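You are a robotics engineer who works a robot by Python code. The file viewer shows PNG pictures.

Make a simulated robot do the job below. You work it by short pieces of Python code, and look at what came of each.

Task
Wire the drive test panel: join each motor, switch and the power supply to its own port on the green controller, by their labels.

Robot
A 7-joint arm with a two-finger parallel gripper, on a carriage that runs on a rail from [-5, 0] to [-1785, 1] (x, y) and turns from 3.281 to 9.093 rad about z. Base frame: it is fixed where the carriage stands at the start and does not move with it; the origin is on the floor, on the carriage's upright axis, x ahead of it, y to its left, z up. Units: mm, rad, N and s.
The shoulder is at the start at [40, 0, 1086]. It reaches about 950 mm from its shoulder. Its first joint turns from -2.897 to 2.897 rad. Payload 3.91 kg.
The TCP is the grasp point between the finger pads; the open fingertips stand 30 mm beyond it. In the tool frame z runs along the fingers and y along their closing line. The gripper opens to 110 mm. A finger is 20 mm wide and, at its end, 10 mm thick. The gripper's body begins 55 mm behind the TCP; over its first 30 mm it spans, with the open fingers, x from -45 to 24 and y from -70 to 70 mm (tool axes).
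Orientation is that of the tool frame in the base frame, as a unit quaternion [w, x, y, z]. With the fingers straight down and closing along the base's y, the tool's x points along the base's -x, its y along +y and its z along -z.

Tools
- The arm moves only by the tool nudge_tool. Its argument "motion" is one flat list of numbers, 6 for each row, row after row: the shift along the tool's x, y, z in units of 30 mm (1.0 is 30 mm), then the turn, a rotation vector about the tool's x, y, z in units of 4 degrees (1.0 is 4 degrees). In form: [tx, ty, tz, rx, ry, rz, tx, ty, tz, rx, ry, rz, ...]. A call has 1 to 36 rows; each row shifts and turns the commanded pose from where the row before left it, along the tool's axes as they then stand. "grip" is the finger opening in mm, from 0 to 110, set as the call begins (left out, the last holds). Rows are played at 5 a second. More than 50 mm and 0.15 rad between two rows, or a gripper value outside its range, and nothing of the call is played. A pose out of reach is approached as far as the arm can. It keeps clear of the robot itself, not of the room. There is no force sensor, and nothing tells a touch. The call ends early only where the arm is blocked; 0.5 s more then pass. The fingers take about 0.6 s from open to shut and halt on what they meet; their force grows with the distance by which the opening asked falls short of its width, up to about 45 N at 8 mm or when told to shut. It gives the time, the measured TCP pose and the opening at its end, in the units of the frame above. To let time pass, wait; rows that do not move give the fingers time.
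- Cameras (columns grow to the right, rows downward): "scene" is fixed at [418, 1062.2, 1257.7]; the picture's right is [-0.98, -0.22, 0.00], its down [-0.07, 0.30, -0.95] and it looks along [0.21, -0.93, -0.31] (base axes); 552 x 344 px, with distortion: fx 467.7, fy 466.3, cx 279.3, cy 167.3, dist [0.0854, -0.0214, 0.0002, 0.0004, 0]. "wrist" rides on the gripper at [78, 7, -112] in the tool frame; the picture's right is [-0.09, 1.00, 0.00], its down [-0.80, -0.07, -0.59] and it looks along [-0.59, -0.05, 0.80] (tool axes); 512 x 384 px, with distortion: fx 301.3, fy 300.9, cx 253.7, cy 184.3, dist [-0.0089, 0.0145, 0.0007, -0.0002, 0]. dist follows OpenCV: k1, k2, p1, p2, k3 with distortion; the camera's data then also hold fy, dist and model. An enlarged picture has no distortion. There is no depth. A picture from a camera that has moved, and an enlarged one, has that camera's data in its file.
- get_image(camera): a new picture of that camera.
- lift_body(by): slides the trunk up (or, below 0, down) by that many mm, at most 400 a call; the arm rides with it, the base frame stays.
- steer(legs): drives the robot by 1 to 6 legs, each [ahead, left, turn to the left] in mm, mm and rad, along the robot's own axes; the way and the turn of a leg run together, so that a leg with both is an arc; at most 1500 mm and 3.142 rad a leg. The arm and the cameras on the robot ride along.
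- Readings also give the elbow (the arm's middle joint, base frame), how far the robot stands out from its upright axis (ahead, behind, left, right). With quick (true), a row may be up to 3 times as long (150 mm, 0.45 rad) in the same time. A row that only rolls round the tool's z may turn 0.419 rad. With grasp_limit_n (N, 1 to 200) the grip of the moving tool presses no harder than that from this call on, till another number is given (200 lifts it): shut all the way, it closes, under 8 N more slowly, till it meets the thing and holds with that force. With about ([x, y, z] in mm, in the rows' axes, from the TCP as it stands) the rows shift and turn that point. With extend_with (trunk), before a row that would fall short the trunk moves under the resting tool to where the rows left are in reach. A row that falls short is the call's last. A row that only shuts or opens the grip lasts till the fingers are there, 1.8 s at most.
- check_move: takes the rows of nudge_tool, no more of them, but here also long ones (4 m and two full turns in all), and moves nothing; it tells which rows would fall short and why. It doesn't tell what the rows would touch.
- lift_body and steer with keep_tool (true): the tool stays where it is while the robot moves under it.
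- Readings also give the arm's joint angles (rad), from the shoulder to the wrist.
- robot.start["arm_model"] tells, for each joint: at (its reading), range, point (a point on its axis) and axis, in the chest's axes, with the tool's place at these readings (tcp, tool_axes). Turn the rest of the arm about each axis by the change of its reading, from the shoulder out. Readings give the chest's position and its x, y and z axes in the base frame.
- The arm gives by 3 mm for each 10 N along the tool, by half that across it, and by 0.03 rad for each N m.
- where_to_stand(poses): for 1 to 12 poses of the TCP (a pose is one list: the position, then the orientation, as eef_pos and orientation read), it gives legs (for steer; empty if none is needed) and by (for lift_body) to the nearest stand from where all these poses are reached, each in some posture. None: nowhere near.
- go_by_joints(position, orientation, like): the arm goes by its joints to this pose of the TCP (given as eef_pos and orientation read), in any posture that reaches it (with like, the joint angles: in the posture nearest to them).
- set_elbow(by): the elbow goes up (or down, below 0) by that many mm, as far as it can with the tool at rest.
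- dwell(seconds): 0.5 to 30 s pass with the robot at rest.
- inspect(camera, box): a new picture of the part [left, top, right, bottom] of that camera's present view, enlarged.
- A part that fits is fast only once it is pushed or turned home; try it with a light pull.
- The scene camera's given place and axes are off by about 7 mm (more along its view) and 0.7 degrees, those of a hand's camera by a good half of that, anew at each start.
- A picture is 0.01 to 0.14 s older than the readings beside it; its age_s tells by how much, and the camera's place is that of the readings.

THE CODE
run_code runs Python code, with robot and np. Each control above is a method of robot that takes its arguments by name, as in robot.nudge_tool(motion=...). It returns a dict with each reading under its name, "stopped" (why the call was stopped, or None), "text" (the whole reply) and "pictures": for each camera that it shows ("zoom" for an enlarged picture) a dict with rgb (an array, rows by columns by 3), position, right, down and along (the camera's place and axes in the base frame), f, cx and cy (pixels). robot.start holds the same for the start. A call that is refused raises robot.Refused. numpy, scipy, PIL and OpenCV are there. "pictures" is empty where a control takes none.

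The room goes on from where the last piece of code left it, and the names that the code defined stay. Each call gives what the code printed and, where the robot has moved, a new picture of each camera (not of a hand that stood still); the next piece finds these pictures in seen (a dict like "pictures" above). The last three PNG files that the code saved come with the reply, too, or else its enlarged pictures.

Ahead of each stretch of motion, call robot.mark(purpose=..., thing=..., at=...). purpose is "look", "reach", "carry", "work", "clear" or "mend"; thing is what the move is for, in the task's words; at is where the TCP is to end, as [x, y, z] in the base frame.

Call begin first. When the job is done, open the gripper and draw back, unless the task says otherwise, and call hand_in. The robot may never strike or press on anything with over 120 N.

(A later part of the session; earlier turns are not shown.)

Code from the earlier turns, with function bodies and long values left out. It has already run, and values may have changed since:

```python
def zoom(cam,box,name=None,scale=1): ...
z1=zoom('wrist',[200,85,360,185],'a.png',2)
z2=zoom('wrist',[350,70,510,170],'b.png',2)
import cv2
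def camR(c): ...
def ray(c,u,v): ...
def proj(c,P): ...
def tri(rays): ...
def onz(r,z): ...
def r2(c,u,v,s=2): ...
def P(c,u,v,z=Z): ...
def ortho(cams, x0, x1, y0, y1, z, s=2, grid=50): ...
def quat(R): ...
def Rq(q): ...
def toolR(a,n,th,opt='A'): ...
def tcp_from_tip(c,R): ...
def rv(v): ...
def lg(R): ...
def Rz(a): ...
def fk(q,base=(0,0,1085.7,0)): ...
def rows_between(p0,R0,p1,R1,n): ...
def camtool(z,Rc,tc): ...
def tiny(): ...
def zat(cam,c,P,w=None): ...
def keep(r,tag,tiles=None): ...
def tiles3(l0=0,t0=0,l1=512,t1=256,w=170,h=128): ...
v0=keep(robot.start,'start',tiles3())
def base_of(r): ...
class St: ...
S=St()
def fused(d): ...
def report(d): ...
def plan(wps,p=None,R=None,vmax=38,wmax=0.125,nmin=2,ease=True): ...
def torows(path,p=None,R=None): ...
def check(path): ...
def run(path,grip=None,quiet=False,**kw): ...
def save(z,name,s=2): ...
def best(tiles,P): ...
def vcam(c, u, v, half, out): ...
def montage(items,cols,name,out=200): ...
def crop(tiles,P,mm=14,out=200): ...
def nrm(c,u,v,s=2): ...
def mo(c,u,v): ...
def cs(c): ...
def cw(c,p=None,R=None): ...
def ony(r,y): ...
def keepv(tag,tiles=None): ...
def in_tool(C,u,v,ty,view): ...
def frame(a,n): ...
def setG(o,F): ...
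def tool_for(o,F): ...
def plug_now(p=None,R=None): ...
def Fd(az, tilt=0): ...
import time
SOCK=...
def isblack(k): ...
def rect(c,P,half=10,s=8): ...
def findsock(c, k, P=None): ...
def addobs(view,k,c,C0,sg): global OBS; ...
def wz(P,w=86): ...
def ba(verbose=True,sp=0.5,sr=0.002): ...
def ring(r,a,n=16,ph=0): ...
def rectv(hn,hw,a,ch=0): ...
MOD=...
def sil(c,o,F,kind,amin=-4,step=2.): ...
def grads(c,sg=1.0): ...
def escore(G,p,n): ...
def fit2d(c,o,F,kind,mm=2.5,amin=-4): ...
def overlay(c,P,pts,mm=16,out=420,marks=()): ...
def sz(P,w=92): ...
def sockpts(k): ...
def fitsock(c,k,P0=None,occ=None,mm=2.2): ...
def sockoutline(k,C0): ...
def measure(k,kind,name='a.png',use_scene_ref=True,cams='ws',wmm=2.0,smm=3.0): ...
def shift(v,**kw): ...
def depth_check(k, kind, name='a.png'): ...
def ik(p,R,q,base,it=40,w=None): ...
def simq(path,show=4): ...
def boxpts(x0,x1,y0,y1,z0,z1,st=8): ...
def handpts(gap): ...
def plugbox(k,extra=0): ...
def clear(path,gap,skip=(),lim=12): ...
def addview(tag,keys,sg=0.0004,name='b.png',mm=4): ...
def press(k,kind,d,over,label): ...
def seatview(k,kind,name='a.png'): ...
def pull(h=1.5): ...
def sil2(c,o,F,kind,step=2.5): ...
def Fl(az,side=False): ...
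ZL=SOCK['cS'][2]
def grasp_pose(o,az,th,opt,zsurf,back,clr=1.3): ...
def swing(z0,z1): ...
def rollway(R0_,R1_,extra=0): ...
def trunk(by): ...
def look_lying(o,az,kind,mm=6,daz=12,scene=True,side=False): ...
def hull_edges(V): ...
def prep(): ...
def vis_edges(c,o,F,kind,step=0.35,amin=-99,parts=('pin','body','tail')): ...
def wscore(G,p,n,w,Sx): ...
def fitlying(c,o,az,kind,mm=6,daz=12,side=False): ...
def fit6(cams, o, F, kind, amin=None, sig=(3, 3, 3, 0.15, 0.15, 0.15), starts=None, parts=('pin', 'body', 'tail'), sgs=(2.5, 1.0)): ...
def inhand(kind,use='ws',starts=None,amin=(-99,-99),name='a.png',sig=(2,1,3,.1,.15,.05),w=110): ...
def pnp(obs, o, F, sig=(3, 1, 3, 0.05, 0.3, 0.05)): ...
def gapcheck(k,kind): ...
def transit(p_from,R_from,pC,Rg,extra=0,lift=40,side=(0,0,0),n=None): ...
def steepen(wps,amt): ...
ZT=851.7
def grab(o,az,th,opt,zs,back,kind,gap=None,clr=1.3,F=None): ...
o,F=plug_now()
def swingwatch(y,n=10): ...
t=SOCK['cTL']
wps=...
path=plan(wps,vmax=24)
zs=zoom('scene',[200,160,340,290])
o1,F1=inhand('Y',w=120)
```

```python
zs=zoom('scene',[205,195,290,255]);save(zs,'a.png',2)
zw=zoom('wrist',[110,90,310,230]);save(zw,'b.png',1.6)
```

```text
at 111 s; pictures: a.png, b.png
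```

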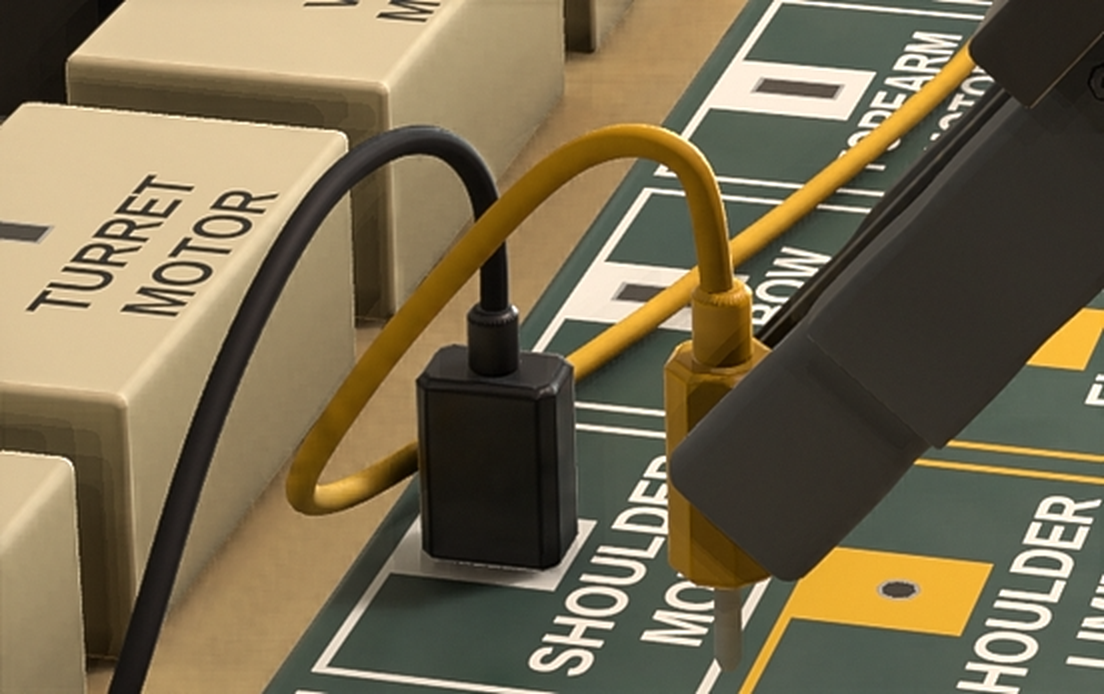

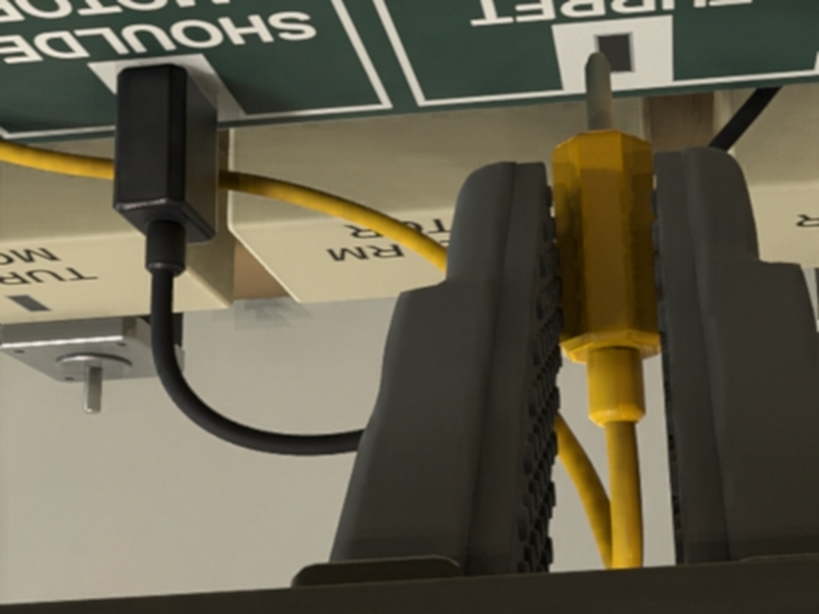

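```python
def adopt(o1,F1,kind,w=0.8):
    o,F=plug_now();L=MOD[kind]['L'];setG(o+w*(o1+L*F1[:,2]-o-L*F[:,2]),F)
adopt(o1,F1,'Y',0.5)
r=run(plan([tool_for(t+[0,0,13.3+4],Fd(180))],vmax=12))
d=measure('cTL','Y')
```

```text
t 111.8 cmd [548.53 501.25 960.52] meas-cmd [-0.93  0.05 -0.72] fk-cmd [ 0.71 -0.81 -1.51] rot [0.   0.25 0.  ] gap 11.7 q [-1.08  1.51 -1.51  1.4   1.35  0.84  0.25] trunk 1113.6 stopped None
w plug shift mm [-0.05  0.35] socket shift mm [ 1.49 -1.  ]
s plug shift mm [-0.68 -1.36] socket shift mm [ 0.02 -0.02]
tip - socket [ 1.17 -1.59  4.56] correction [ 1.17 -1.59  0.56] resid [ 0.06 -0.12 -0.03 -0.11]
at 112 s; pictures: scene, wrist, a.png
```

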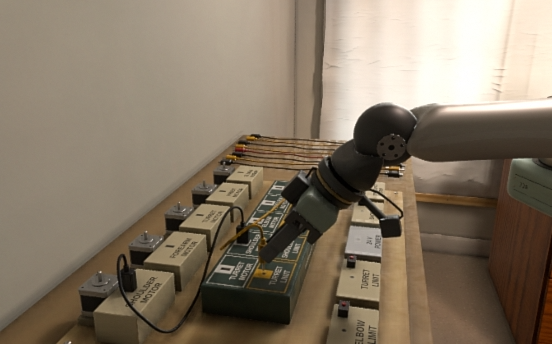

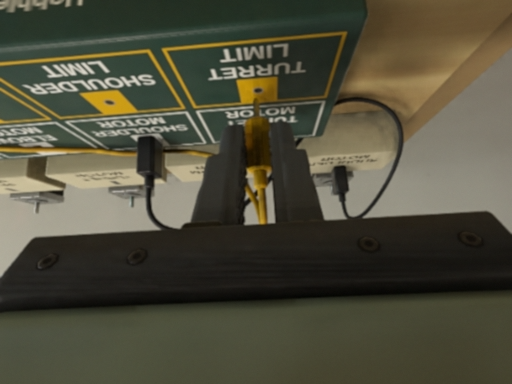

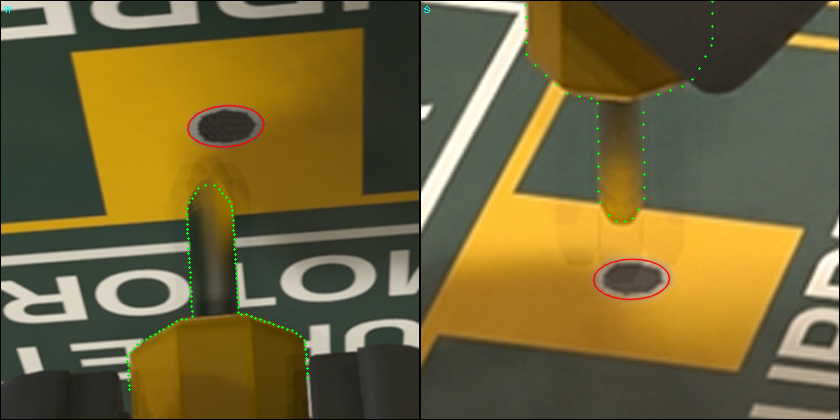

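```python
r=press('cTL','Y',d,6.5,'press the yellow plug home in the TURRET LIMIT port')
seatview('cTL','Y')
```

```text
t 113.9 cmd [547.35 502.85 936.16] meas-cmd [ 0.35 -0.65  5.44] fk-cmd [-0.85 -0.15  4.12] rot [ -0.68 -13.09   1.88] gap 11.7 q [-1.08  1.54 -1.48  1.4   1.36  0.8   0.26] trunk 1113.7 stopped None
gap to lid by scene 0.2
at 114 s; pictures: scene, wrist, a.png
```

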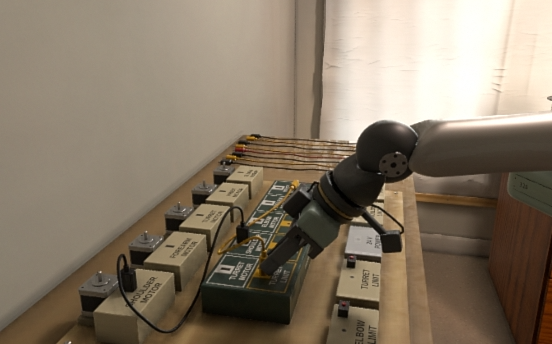

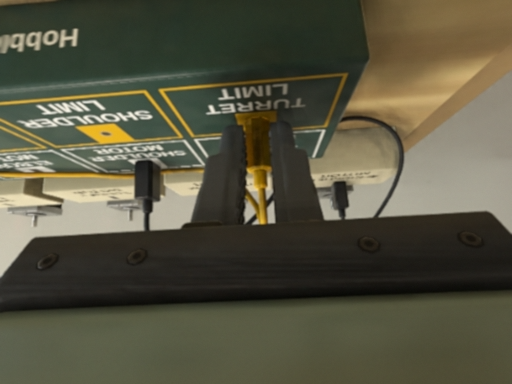

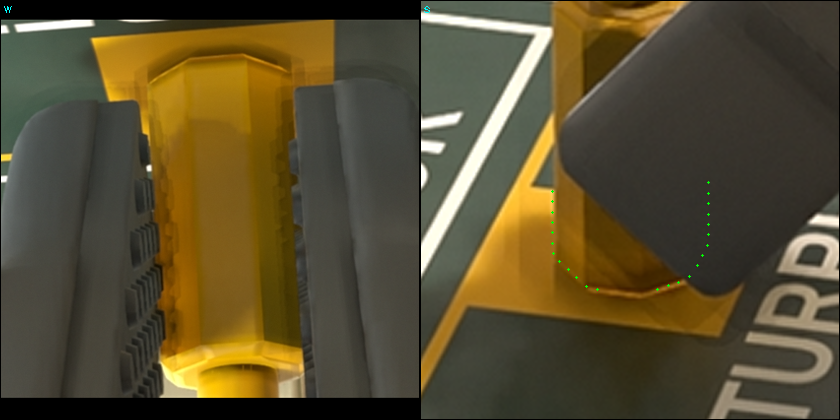

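```python
r=pull(1.7);print('gap',gapcheck('cTL','Y'))
plugbox('cTL',10)
zs=zoom('scene',[240,170,332,228]);save(zs,'a.png',2);zs=cs(zs)
```

```text
t 114.5 cmd [547.35 502.85 944.36] meas-cmd [ 0.75 -0.55 -2.56] fk-cmd [ 0.83 -1.28 -1.94] rot [-1.88 -2.32 -0.68] gap 11.7 q [-1.08  1.53 -1.48  1.4   1.35  0.81  0.26] trunk 1113.3 stopped None
gap 0.2000000000000015
at 115 s; pictures: scene, wrist, a.png
```

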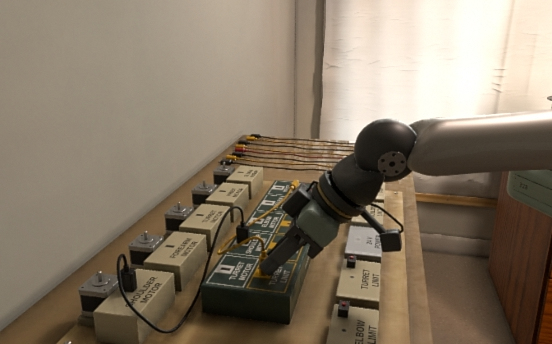

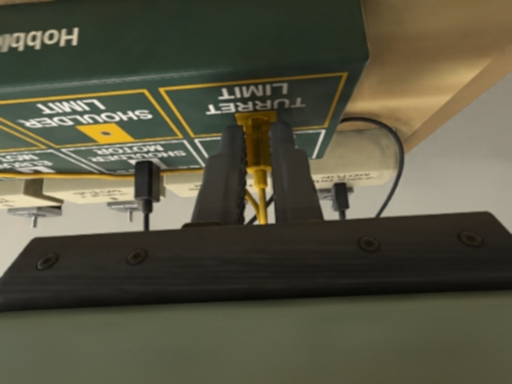

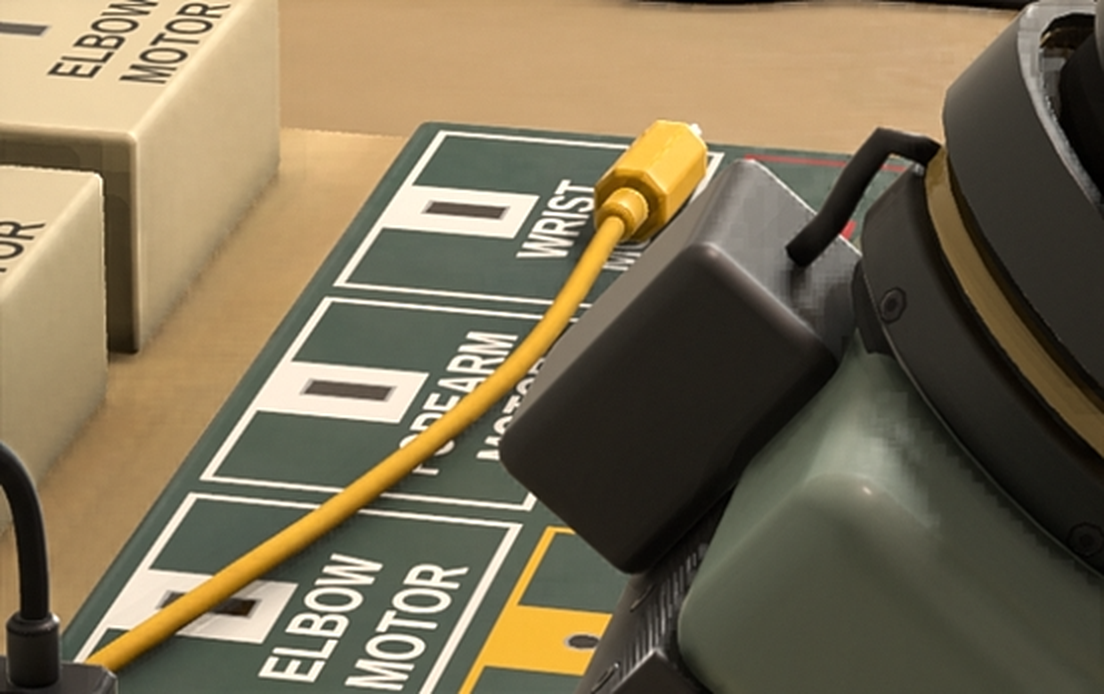

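```python
a_=onz(r2(zs,680,147),ZL+6.6);b_=onz(r2(zs,630,205),ZL+6.6);az=np.degrees(np.arctan2(*(a_-b_)[1::-1]));print(a_,b_,az)
o2,az2,im=fitlying(zs,a_,az,'Y',mm=3,daz=8);print(o2,az2)
g,Rg=grasp_pose(o2,az2,40,'A',ZL,11)
def leave_to(pC,Rg,gap,extra=0,lift=50,side=(0,0,0),st=0.3,back=42,upv=14,n=None,verbose=True):
    pA=S.p-back*S.R[:,2]+[0,0,upv]
    wps=[(pA,S.R)]+steepen(transit(pA,S.R,pC,Rg,extra,lift=lift,side=side,n=n or 3+2*abs(extra)),st)
    path=plan(wps,vmax=38,wmax=0.14)
    if verbose: print(len(path),clear(path,gap,lim=20))
    return path
path=leave_to(g+[0,0,50],Rg,26);print(check(path+[(g,Rg)]),clear([(g,Rg)],26,lim=25));simq(path,5)
montage([('s',im)],1,'a.png',420)
```

```text
[592.89 144.8  914.51] [595.78 175.11 914.51] -95.45969916307239
[593.49 148.21 914.51] -95.20969916307239
18 {('finger', 'plugcTL'): (4.4, 0)}
every row is in reach {('finger', 'ctrl'): (1.7, 0)}
0 [-1.11  1.5  -1.5   1.43  1.33  0.83  0.25] elbow [  59.  400. 1136.] 0.000
5 [-0.99  1.31 -1.51  1.4   1.07  1.16 -0.22] elbow [ 101.  383. 1208.] 0.000
10 [-0.81  1.26 -1.44  1.35  0.82  1.32 -0.86] elbow [ 166.  360. 1224.] 0.000
15 [-0.6   1.36 -1.35  1.21  0.52  1.47 -1.34] elbow [ 239.  334. 1184.] 0.000
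17 [-0.56  1.41 -1.33  1.17  0.45  1.48 -1.44] elbow [ 252.  329. 1165.] 0.000
at 115 s; pictures: scene, wrist, a.png
```

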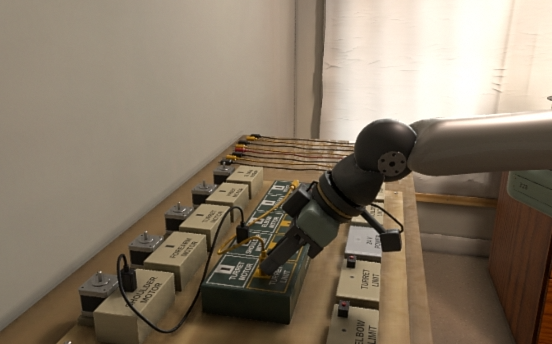

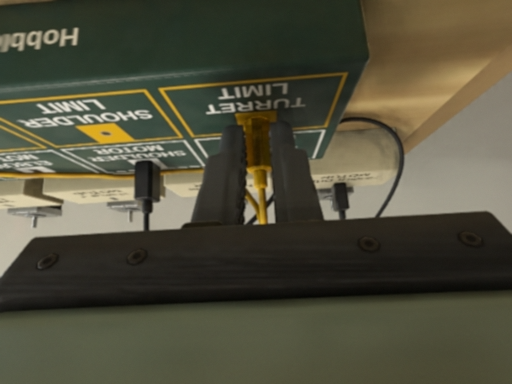

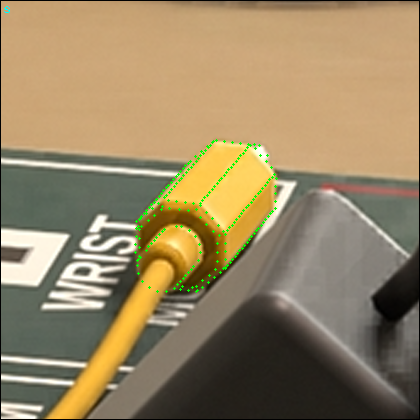

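```python
def release_and(path,gap_release,gap,thing,g,label):
    robot.mark(purpose='clear',thing=label,at=list(path[2][0]))
    run([(S.p,S.R)],grip=gap_release,quiet=True)
    robot.mark(purpose='reach',thing=thing,at=list(g))
    return run(path,grip=gap)
r=release_and(path,26,26,'turret limit cable, second plug',g,'yellow plug in the TURRET LIMIT port')
o2,az2=look_lying(o2,az2,'Y',mm=6,daz=6)
```

```text
t 119.2 cmd [596.58 182.05 986.15] meas-cmd [-0.68 -0.45 -0.35] fk-cmd [-2.37 -0.28 -0.44] rot [ 1.81  1.91 -5.21] gap 25.5 q [-0.56  1.41 -1.33  1.17  0.45  1.49 -1.44] trunk 1110.5 stopped None
wrist [595.37 147.8  914.51] -95.45969916307239
scene [593.49 148.53 914.51] -95.45969916307239
at 119 s; pictures: scene, wrist, a.png
```

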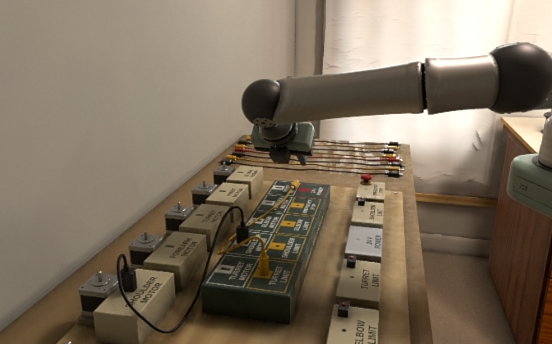

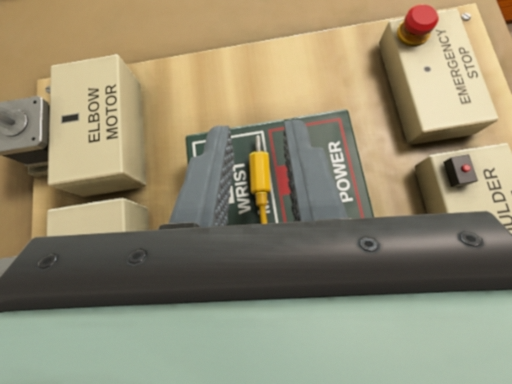

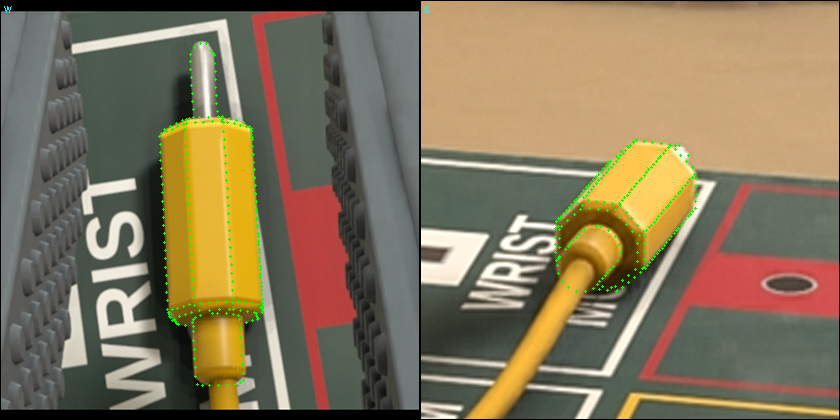

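```python
grab(o2,az2,40,'A',ZL,11,'Y',clr=1.0)
o1,F1=inhand('Y','w',sig=(.7,1,2,.03,.03,.03),w=120);setG(o1,plug_now()[1])
wps=[tool_for((595,158,950),Fd(az2+360,88)),tool_for((590,250,1080),Fd(245,60)),tool_for((560,360,1185),Fd(215,30))]
path=plan(wps,vmax=28);print(len(path),check(path))
robot.mark(purpose='carry',thing='turret limit cable, second plug, to the TURRET LIMIT switch',at=list(tool_for(SOCK['sTL'],Fd(180))[0]))
r=run(path)
zs=zoom('scene',[170,100,350,290]);save(zs,'b.png',1.6)
```

```text
t 120.6 cmd [598.61 181.63 935.85] meas-cmd [-0.61  0.87 -1.15] fk-cmd [-3.23  0.06 -1.38] rot [-0.1   1.32  1.  ] gap 25.5 q [-0.55  1.48 -1.3   1.16  0.49  1.45 -1.4 ] trunk 1110.0 stopped None
t 121.2 cmd [598.61 181.63 935.85] meas-cmd [-0.61  0.87 -0.65] fk-cmd [-2.95  0.37 -0.53] rot [-0.1   1.32  1.  ] gap 11.6 q [-0.55  1.48 -1.3   1.16  0.49  1.45 -1.4 ] trunk 1110.0 stopped None
shift [-0.42  0.15  0.76] turn deg [ 0.41  0.79 -1.42]
15 every row is in reach
t 124.7 cmd [ 558.93  359.16 1225.9 ] meas-cmd [0.57 0.74 0.7 ] fk-cmd [1.   0.51 0.17] rot [-1.14  1.97  0.91] gap 11.6 q [-0.68  0.89 -1.4   1.1   0.98  1.59 -0.52] trunk 1109.8 stopped None
at 125 s; pictures: scene, wrist, a.png, b.png
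```

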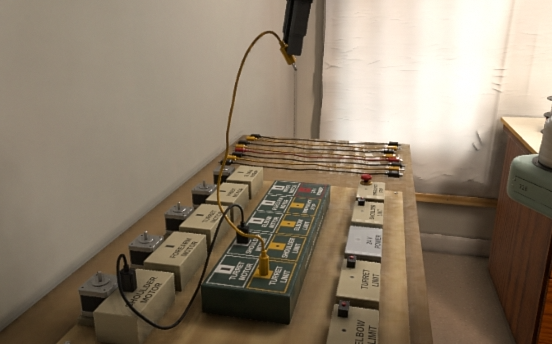

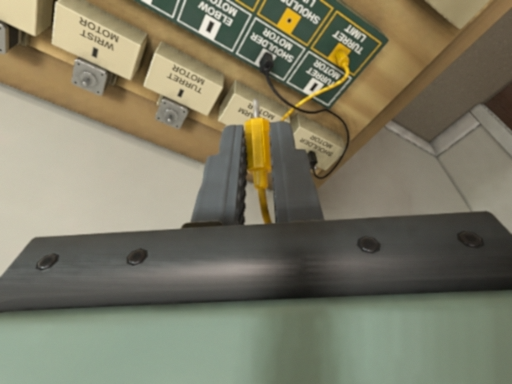

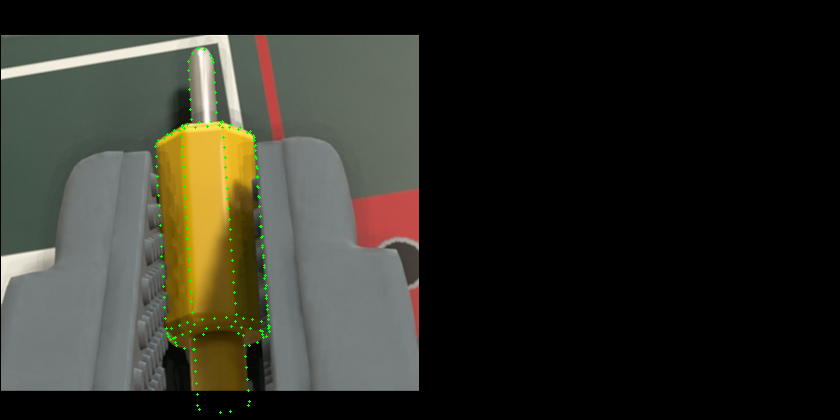

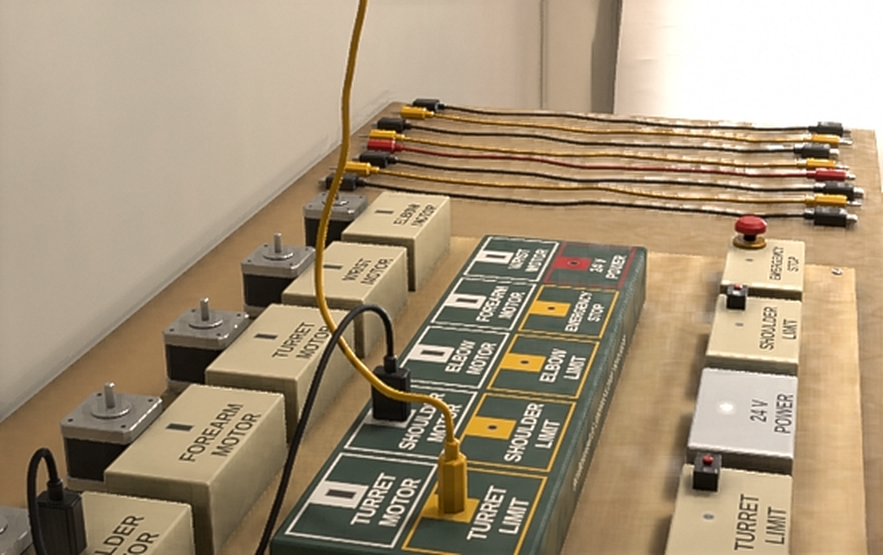

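```python
zs=zoom('scene',[195,185,287,262]);save(zs,'a.png',1.4)
wps=[tool_for((500,430,1195),Fd(195,15)),tool_for((440,490,1180),Fd(180,5))]
path=plan(wps,vmax=22);print(len(path),check(path))
r=run(path)
zs=zoom('scene',[170,100,350,290]);save(zs,'b.png',1.6)
```

```text
11 every row is in reach
t 127.4 cmd [ 421.48  489.92 1216.49] meas-cmd [-0.08  0.48 -0.09] fk-cmd [ 1.61 -0.62 -0.33] rot [ 3.21 -0.39  3.11] gap 11.6 q [-1.33  1.15 -1.8   1.44  1.    1.25  0.29] trunk 1110.2 stopped None
at 127 s; pictures: scene, wrist, a.png, b.png
```

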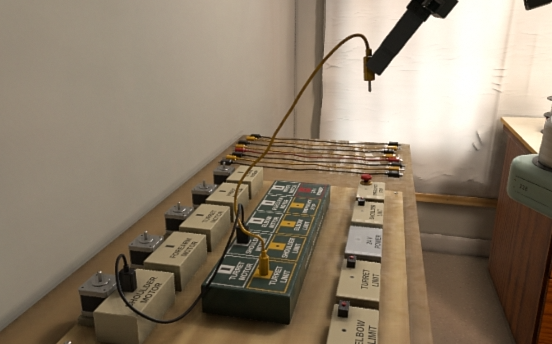

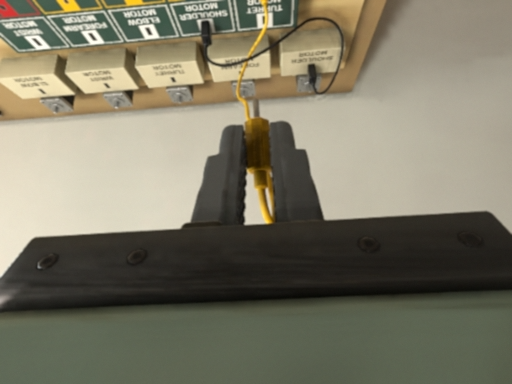

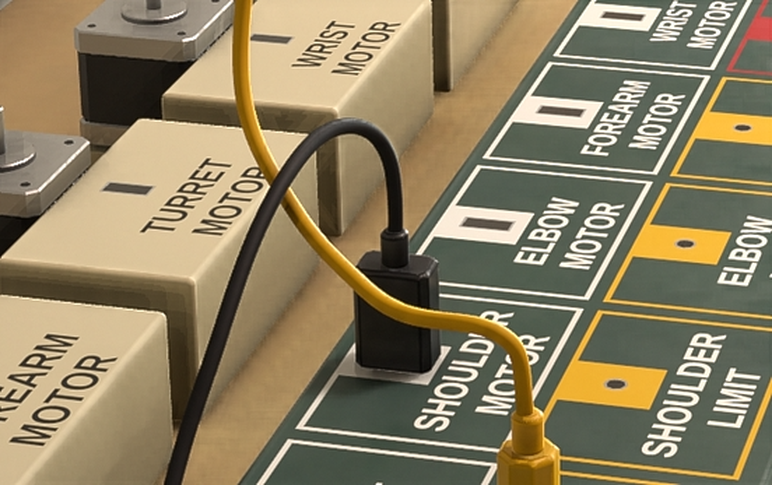

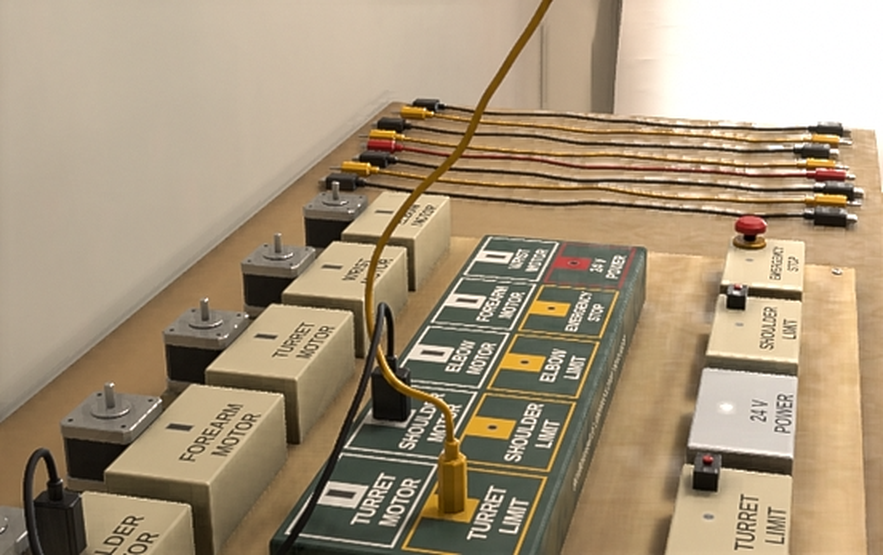

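```python
t=SOCK['sTL']
wps=[tool_for((465,480,1050),Fd(180,0)),tool_for(t+[0,0,42],Fd(180))]
path=plan(wps,vmax=30);print(len(path),check(path),clear([tool_for(t,Fd(180))],22))
r=run(path)
zs=zoom('scene',[190,180,370,310]);save(zs,'b.png',1.8)
o1,F1=inhand('Y',w=120);print(F1[:,2])
```

```text
10 every row is in reach {('finger', 'sTL'): (5.6, 0), ('finger', 'swsTL'): (3.2, 0)}
t 129.7 cmd [429.36 455.35 968.74] meas-cmd [-1.26 -0.25 -0.04] fk-cmd [-0.2  -0.26  1.4 ] rot [-0.68 -6.07  1.88] gap 11.6 q [-1.42  1.43 -1.49  1.84  1.37  0.76  0.12] trunk 1111.5 stopped None
shift [-0.96 -0.07  0.39] turn deg [ 0.37  0.66 -1.21]
[-0.01 -0.01 -1.  ]
at 130 s; pictures: scene, wrist, b.png, a.png
```

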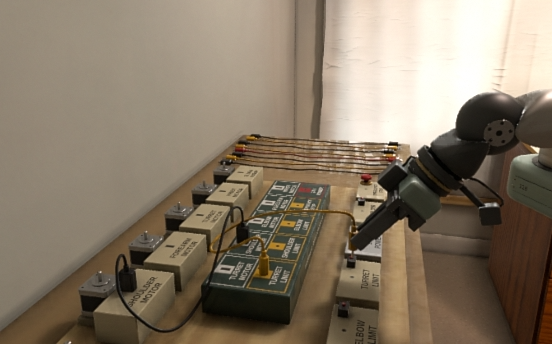

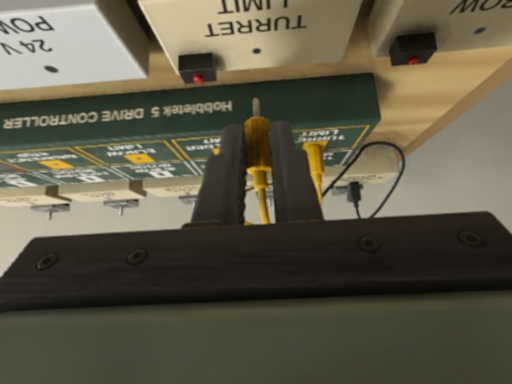

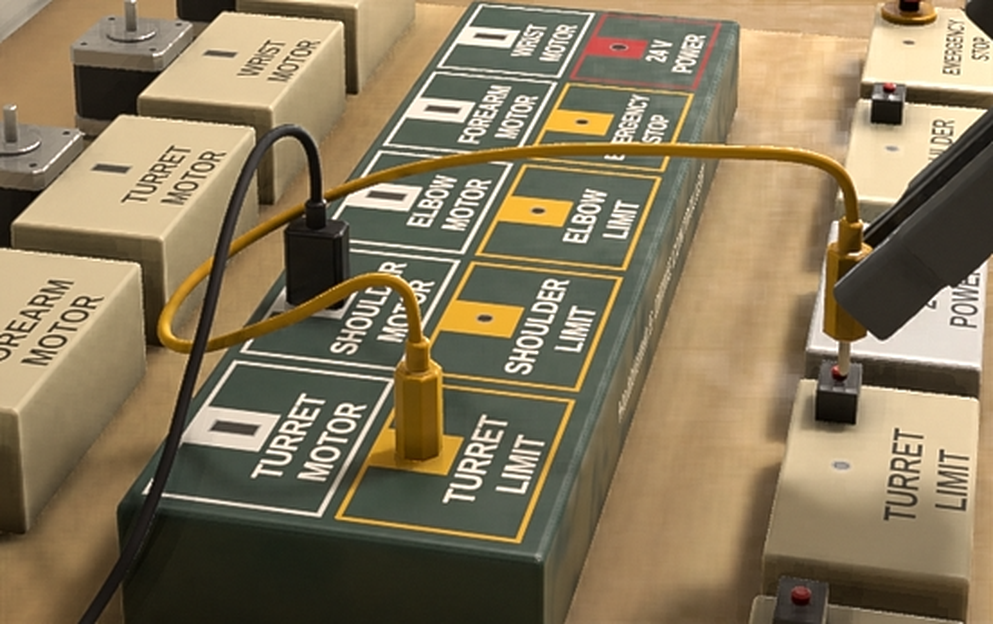

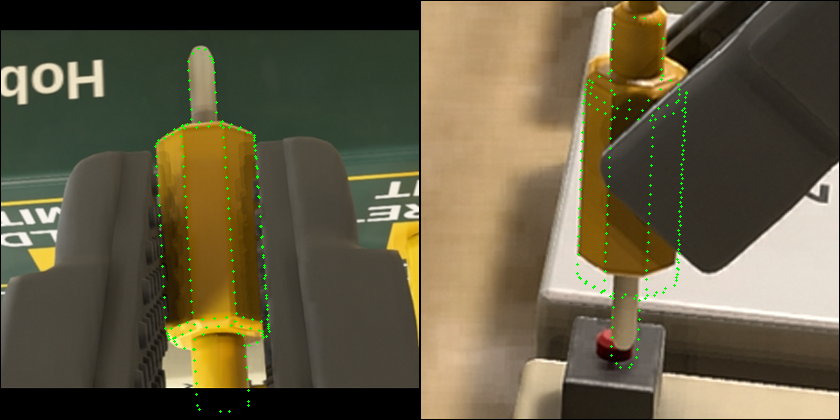

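```python
iv=addview('above sTL',['sTL','sP','cEL'],mm=3)
names,sd=ba(sp=0.8,sr=0.003)
t=SOCK['sTL'];print(t,SOCK['cTL'])
r=run(plan([tool_for(t+[0,0,13.3+3],Fd(180))],vmax=12))
d=measure('sTL','Y',smm=4)
```

```text
sTL [-1.97  2.14  0.  ]; sP [-2.76  3.94  0.  ]; cEL [-5.52  3.76  0.  ]; cost 17.9 n 115 wrist [ 2.   -8.65 -4.97] [-3.96 -1.34  3.45] sd [1.73 1.5  1.07] [0.31 0.26 0.47] 
scene [-11.35  -8.57  -2.78] [ 0.87 -0.45  0.9 ] finger [ 1.02 -0.08 -0.1 ]
dv [[-1.09 -0.37  1.15  0.29 -0.06 -0.25]
 [ 1.1  -0.02  0.51  0.82  0.47 -0.19]
 [ 2.06  0.27  0.88 -0.29  0.21 -0.63]
 [ 1.94 -0.37 -3.38  0.02 -0.8   0.95]]
large []
[450.9  456.46 891.47] [570.83 502.16 907.3 ]
t 131.0 cmd [429.27 456.38 942.51] meas-cmd [-0.97  0.22  0.89] fk-cmd [0.58 0.02 0.4 ] rot [-1.37 -4.19  3.76] gap 11.6 q [-1.41  1.45 -1.44  1.84  1.4   0.72  0.13] trunk 1111.5 stopped None
w plug shift mm [-0.13  0.08] socket shift mm [-0.24 -0.91]
s plug shift mm [-1.05 -0.64] socket shift mm [-0.04 -0.05]
tip - socket [1.03 0.01 3.53] correction [1.03 0.01 0.53] resid [-0.01  0.01  0.01  0.02]
at 131 s; pictures: scene, wrist, b.png, a.png
```

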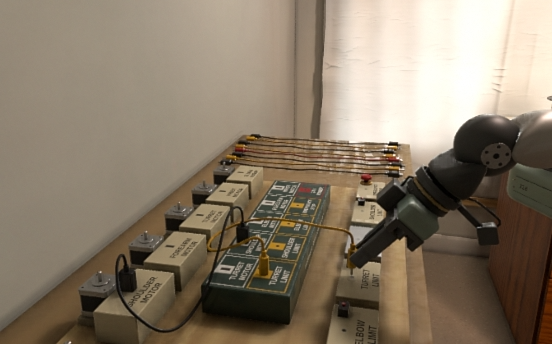

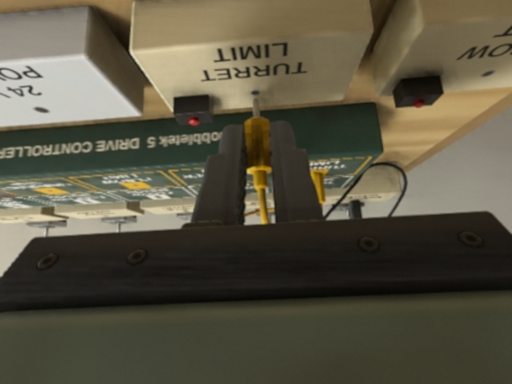

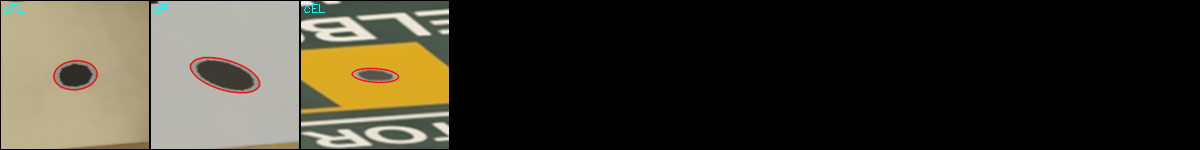

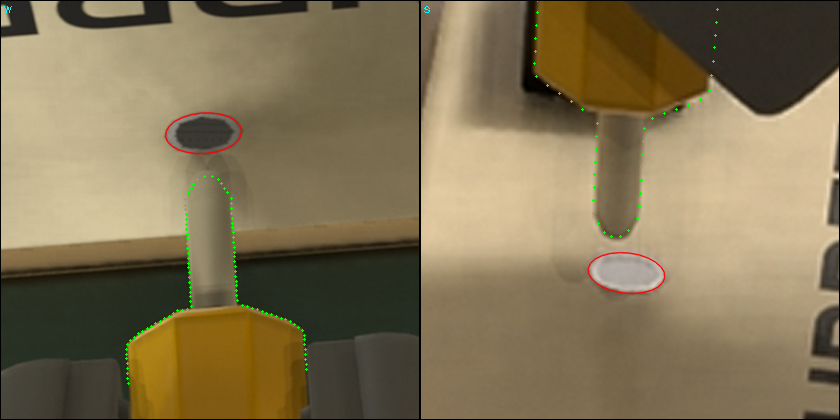

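```python
r=press('sTL','Y',d,6.5,'press the yellow plug home in the TURRET LIMIT switch')
seatview('sTL','Y')
```

```text
t 133.0 cmd [428.24 456.37 919.18] meas-cmd [-0.64  0.43  4.42] fk-cmd [-1.63 -0.69  5.29] rot [  1.88 -14.96   0.68] gap 11.6 q [-1.41  1.47 -1.42  1.84  1.43  0.69  0.13] trunk 1107.3 stopped None
gap to lid by scene 0.2
at 133 s; pictures: scene, wrist, a.png
```

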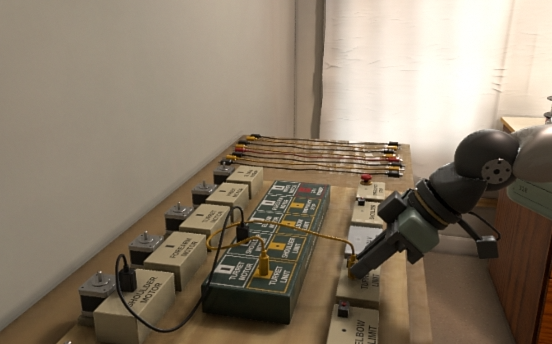

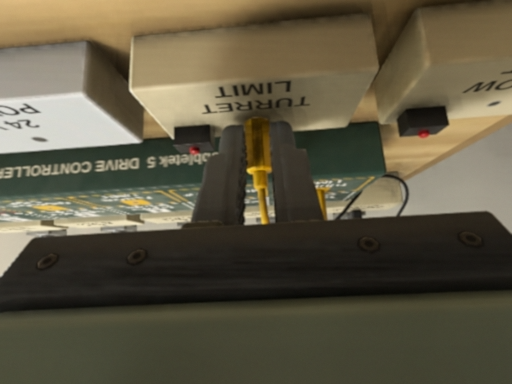

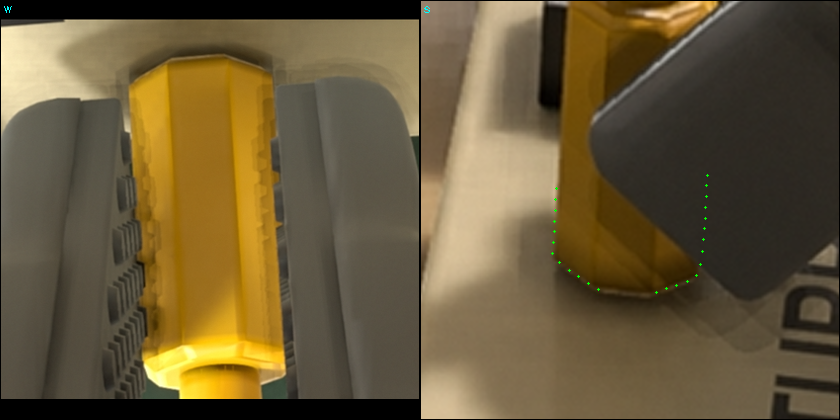

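```python
r=pull(1.7);print('gap',gapcheck('sTL','Y'))
plugbox('sTL',10)
NEAR={};it=[]
for nm,kind,o_ in (('B2','B',(376,-121)),('Y2','Y',(375.3,-163)),('B3','B',(368,-200)),('R','R',(375.5,-245)),('Y3','Y',(384.7,-276)),('B4','B',(390,-327)),('Y4','Y',(380.5,-367)),('B5','B',(374,-417))):
    P_=np.array([*o_,858.3]);c=best([cw(z,v0) for z in v0['z']+[z1,z2]],P_+[10,0,0])
    o_,a_,im=fitlying(c,P_,180,kind,mm=8,daz=4);NEAR[nm]=(o_,a_);print(nm,o_,a_);im['rgb']=cv2.resize(im['rgb'],(210,210),interpolation=cv2.INTER_AREA);it.append((nm,im))
montage(it,4,'a.png',210)
```

```text
t 133.6 cmd [428.24 456.37 927.38] meas-cmd [-0.54 -1.17 -2.18] fk-cmd [ 0.07  0.06 -1.48] rot [-1.37  0.25  3.76] gap 11.6 q [-1.41  1.46 -1.42  1.84  1.42  0.7   0.13] trunk 1107.4 stopped None
gap 0.3000000000000016
B2 [ 375.45 -122.17  858.3 ] 179.5
Y2 [ 375.54 -163.09  858.3 ] 179.5
B3 [ 368.18 -200.49  858.3 ] 180.5
R [ 375.19 -245.19  858.3 ] 179.5
Y3 [ 385.03 -276.12  858.3 ] 179.25
B4 [ 390.32 -328.27  858.3 ] 179.25
Y4 [ 380.67 -367.52  858.3 ] 178.25
B5 [ 376.   -418.55  858.3 ] 180.25
at 134 s; pictures: scene, wrist, a.png
```

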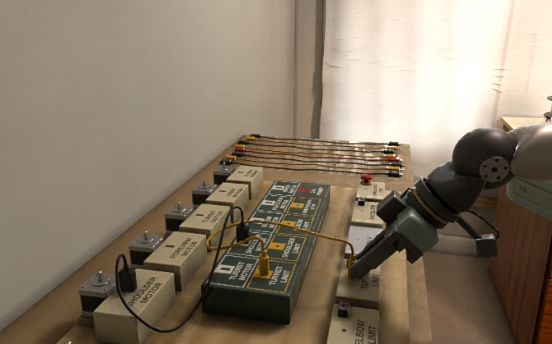

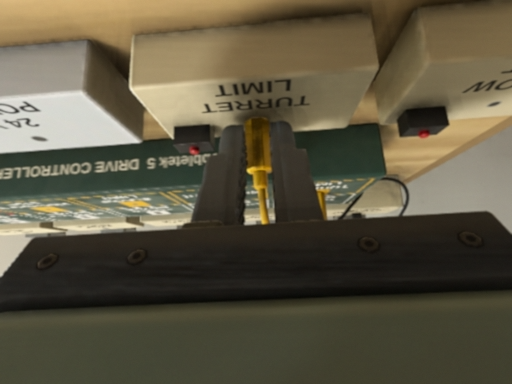

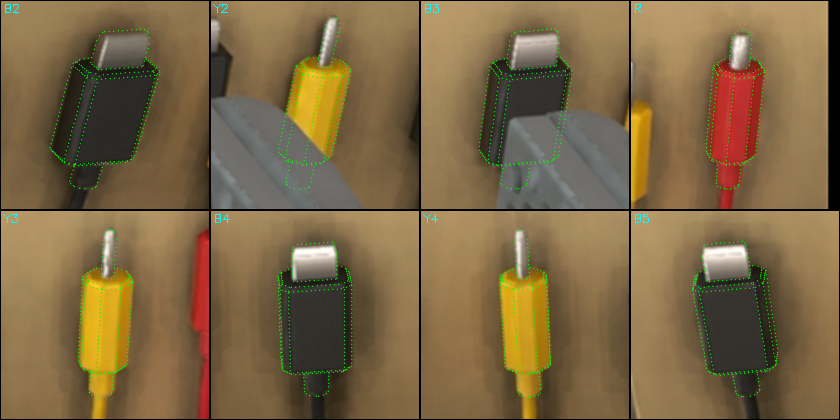

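```python
def fetch_path(o,az,th,opt,zs,back,gap,clr=1.3,hover=45,**kw):
    g,Rg=grasp_pose(o,az,th,opt,zs,back,clr)
    back_=kw.pop('bk',42);pA=S.p-back_*S.R[:,2]+[0,0,kw.pop('upv',14)];extra=kw.pop('extra',0)
    wps=[(pA,S.R)]+steepen(transit(pA,S.R,g+[0,0,hover],Rg,extra,lift=kw.pop('lift',50),side=kw.pop('side',(0,0,0)),n=3+2*abs(extra)),kw.pop('st',0.3))
    path=plan(wps,vmax=40,wmax=0.14)
    if kw.pop('down',True): path=path+[(g+[0,0,h],Rg) for h in (hover*0.6,hover*0.25,hover*0.06,0)]
    return g,Rg,path
def fetch_path(o,az,th,opt,zs,back,gap,clr=1.3,hover=45,down=True,bk=42,upv=14,extra=0,lift=50,side=(0,0,0),st=0.3):
    g,Rg=grasp_pose(o,az,th,opt,zs,back,clr);pA=S.p-bk*S.R[:,2]+[0,0,upv]
    wps=[(pA,S.R)]+steepen(transit(pA,S.R,g+[0,0,hover],Rg,extra,lift=lift,side=side,n=3+2*abs(extra)),st)
    if down: wps+=[(g+[0,0,18],Rg)]
    path=plan(wps,vmax=40,wmax=0.14)
    if down: path+=[(g+[0,0,h],Rg) for h in (8,2.5,0)]
    print(len(path),check(path if down else path+[(g,Rg)]),clear(path+[(g,Rg)],gap,lim=15))
    return g,Rg,path
o2,az2=NEAR['B2']
g,Rg,path=fetch_path(o2,az2,40,'A',ZT,11,32,lift=60,upv=25)
robot.mark(purpose='clear',thing='yellow plug in the TURRET LIMIT switch',at=list(path[2][0]))
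run([(S.p,S.R)],grip=21,quiet=True)
r=run(path[:3],quiet=True)
robot.mark(purpose='reach',thing='black cable for the FOREARM MOTOR, near plug',at=list(g))
r=run(path[3:],grip=32)
o2,az2=look_lying(o2,az2,'B',mm=3,daz=2,scene=False)
print(S.R.T@(o2-S.p))
```

```text
22 every row is in reach {('finger', 'table'): (1.8, 21), ('finger', 'plugsTL'): (8.9, 0)}
t 139.4 cmd [ 409.43 -122.47  879.94] meas-cmd [-0.63 -1.03 -1.44] fk-cmd [-1.37  0.1  -0.55] rot [ 0.27  5.42 -0.22] gap 31.5 q [ 0.07  1.35 -1.09  1.65  0.61  1.58 -0.9 ] trunk 1107.6 stopped None
wrist [ 376.98 -121.83  858.3 ] 179.75
[ 4.28  0.36 38.77]
at 139 s; pictures: scene, wrist, a.png
```

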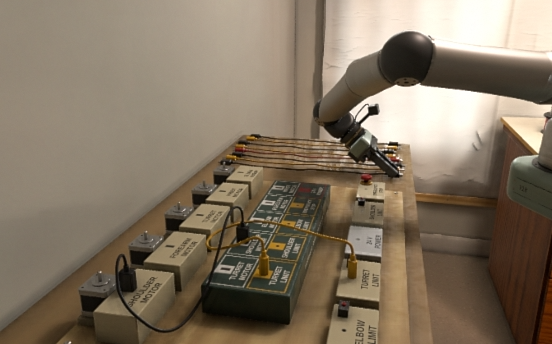

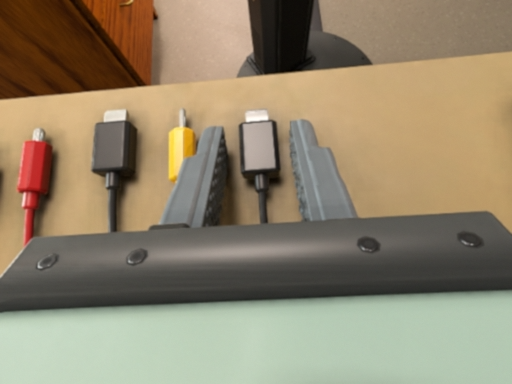

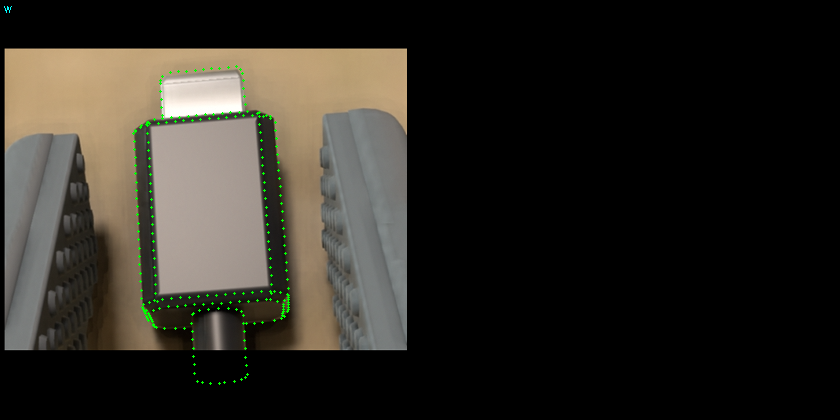

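```python
def close(o,az,kind):
    run([(S.p,S.R)],grip=0);setG(o,Fl(az));S.Go[1]=0.15;S.GF=rv(swing(S.GF[:,1],np.array([0,np.sign(S.GF[1,1]),0])))@S.GF
close(o2,az2,'B')
t=SOCK['cF']
wps=[tool_for((381,-122,900),Fd(180,88)),tool_for((410,-112,1020),Fd(180,55)),tool_for((440,-70,1095),Fd(195,25)),tool_for((540,90,1075),Fd(235,5)),tool_for((620,235,990),Fd(266,0)),tool_for(t+[0,0,30],Fd(270))]
path=plan(wps,vmax=32);print(len(path),check(path),clear(path+[tool_for(t,Fd(270))],19))
robot.mark(purpose='carry',thing='forearm motor cable, first plug, to the FOREARM MOTOR port',at=list(tool_for(t,Fd(270))[0]))
path+=[tool_for(t+[0,0,h],Fd(270)) for h in (22,16,14)]
r=run(path)
d=measure('cF','B',wmm=2.5,smm=4)
```

```text
t 140.0 cmd [ 409.43 -122.47  879.94] meas-cmd [-0.63 -0.93 -1.34] fk-cmd [-1.09  0.22 -0.44] rot [ 0.27  5.42 -0.22] gap 18.7 q [ 0.07  1.35 -1.09  1.65  0.61  1.58 -0.9 ] trunk 1107.7 stopped None
27 every row is in reach {('finger', 'ctrl'): (2.8, 27)}
t 146.3 cmd [627.71 228.86 953.69] meas-cmd [-0.21  0.24 -0.49] fk-cmd [-0.03  1.43  0.41] rot [ 1.71  1.09 -7.13] gap 18.6 q [-0.09  0.99 -0.73  1.48  1.42  1.31 -2.22] trunk 1107.3 stopped None
w plug shift mm [-0.27 -0.05] socket shift mm [-0.43 -1.07]
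s plug shift mm [-0.44  0.39] socket shift mm [-0.01  0.06]
tip - socket [-0.    1.59  4.79] correction [-0.    1.59  0.29] resid [-0.04 -0.01  0.04 -0.  ]
at 146 s; pictures: scene, wrist, a.png
```

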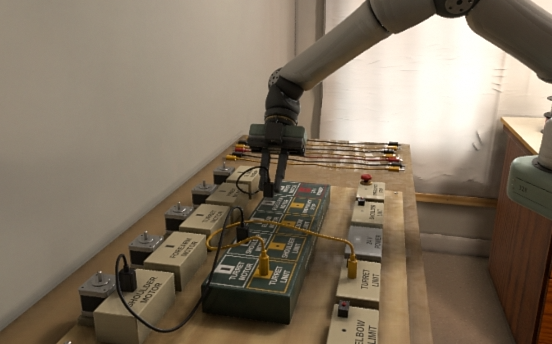

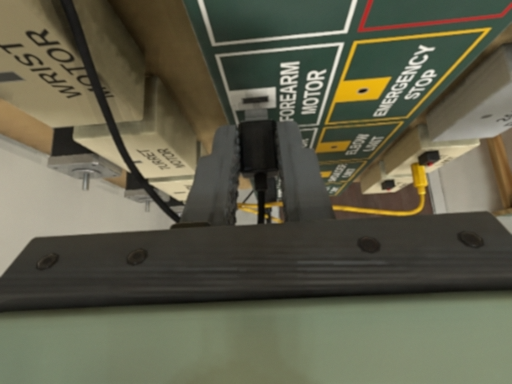

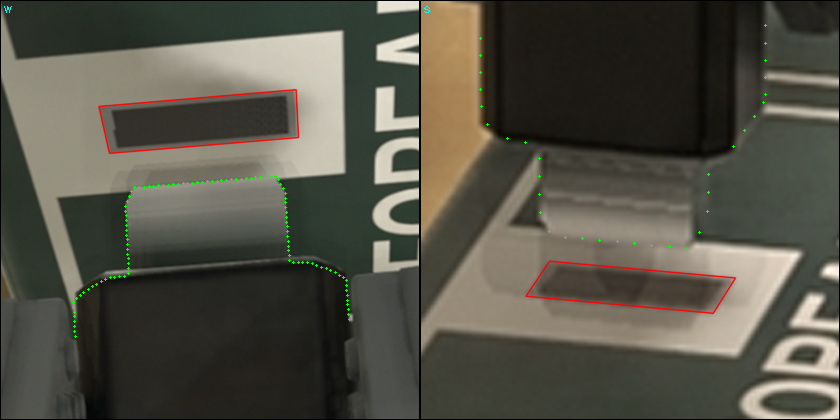

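```python
r=press('cF','B',d,6.5,'press the black plug home in the FOREARM MOTOR port')
seatview('cF','B')
zs=cs(zoom('scene',[205,140,297,198]));save(zs,'b.png',1.6)
```

```text
t 148.1 cmd [627.72 227.27 932.91] meas-cmd [-1.02 -1.07  6.29] fk-cmd [ 0.32 -0.09  5.61] rot [14.28  0.12 -4.47] gap 18.6 q [-0.07  1.01 -0.7   1.48  1.44  1.31 -2.25] trunk 1108.1 stopped None
gap to lid by scene 0.1
at 148 s; pictures: scene, wrist, a.png, b.png
```

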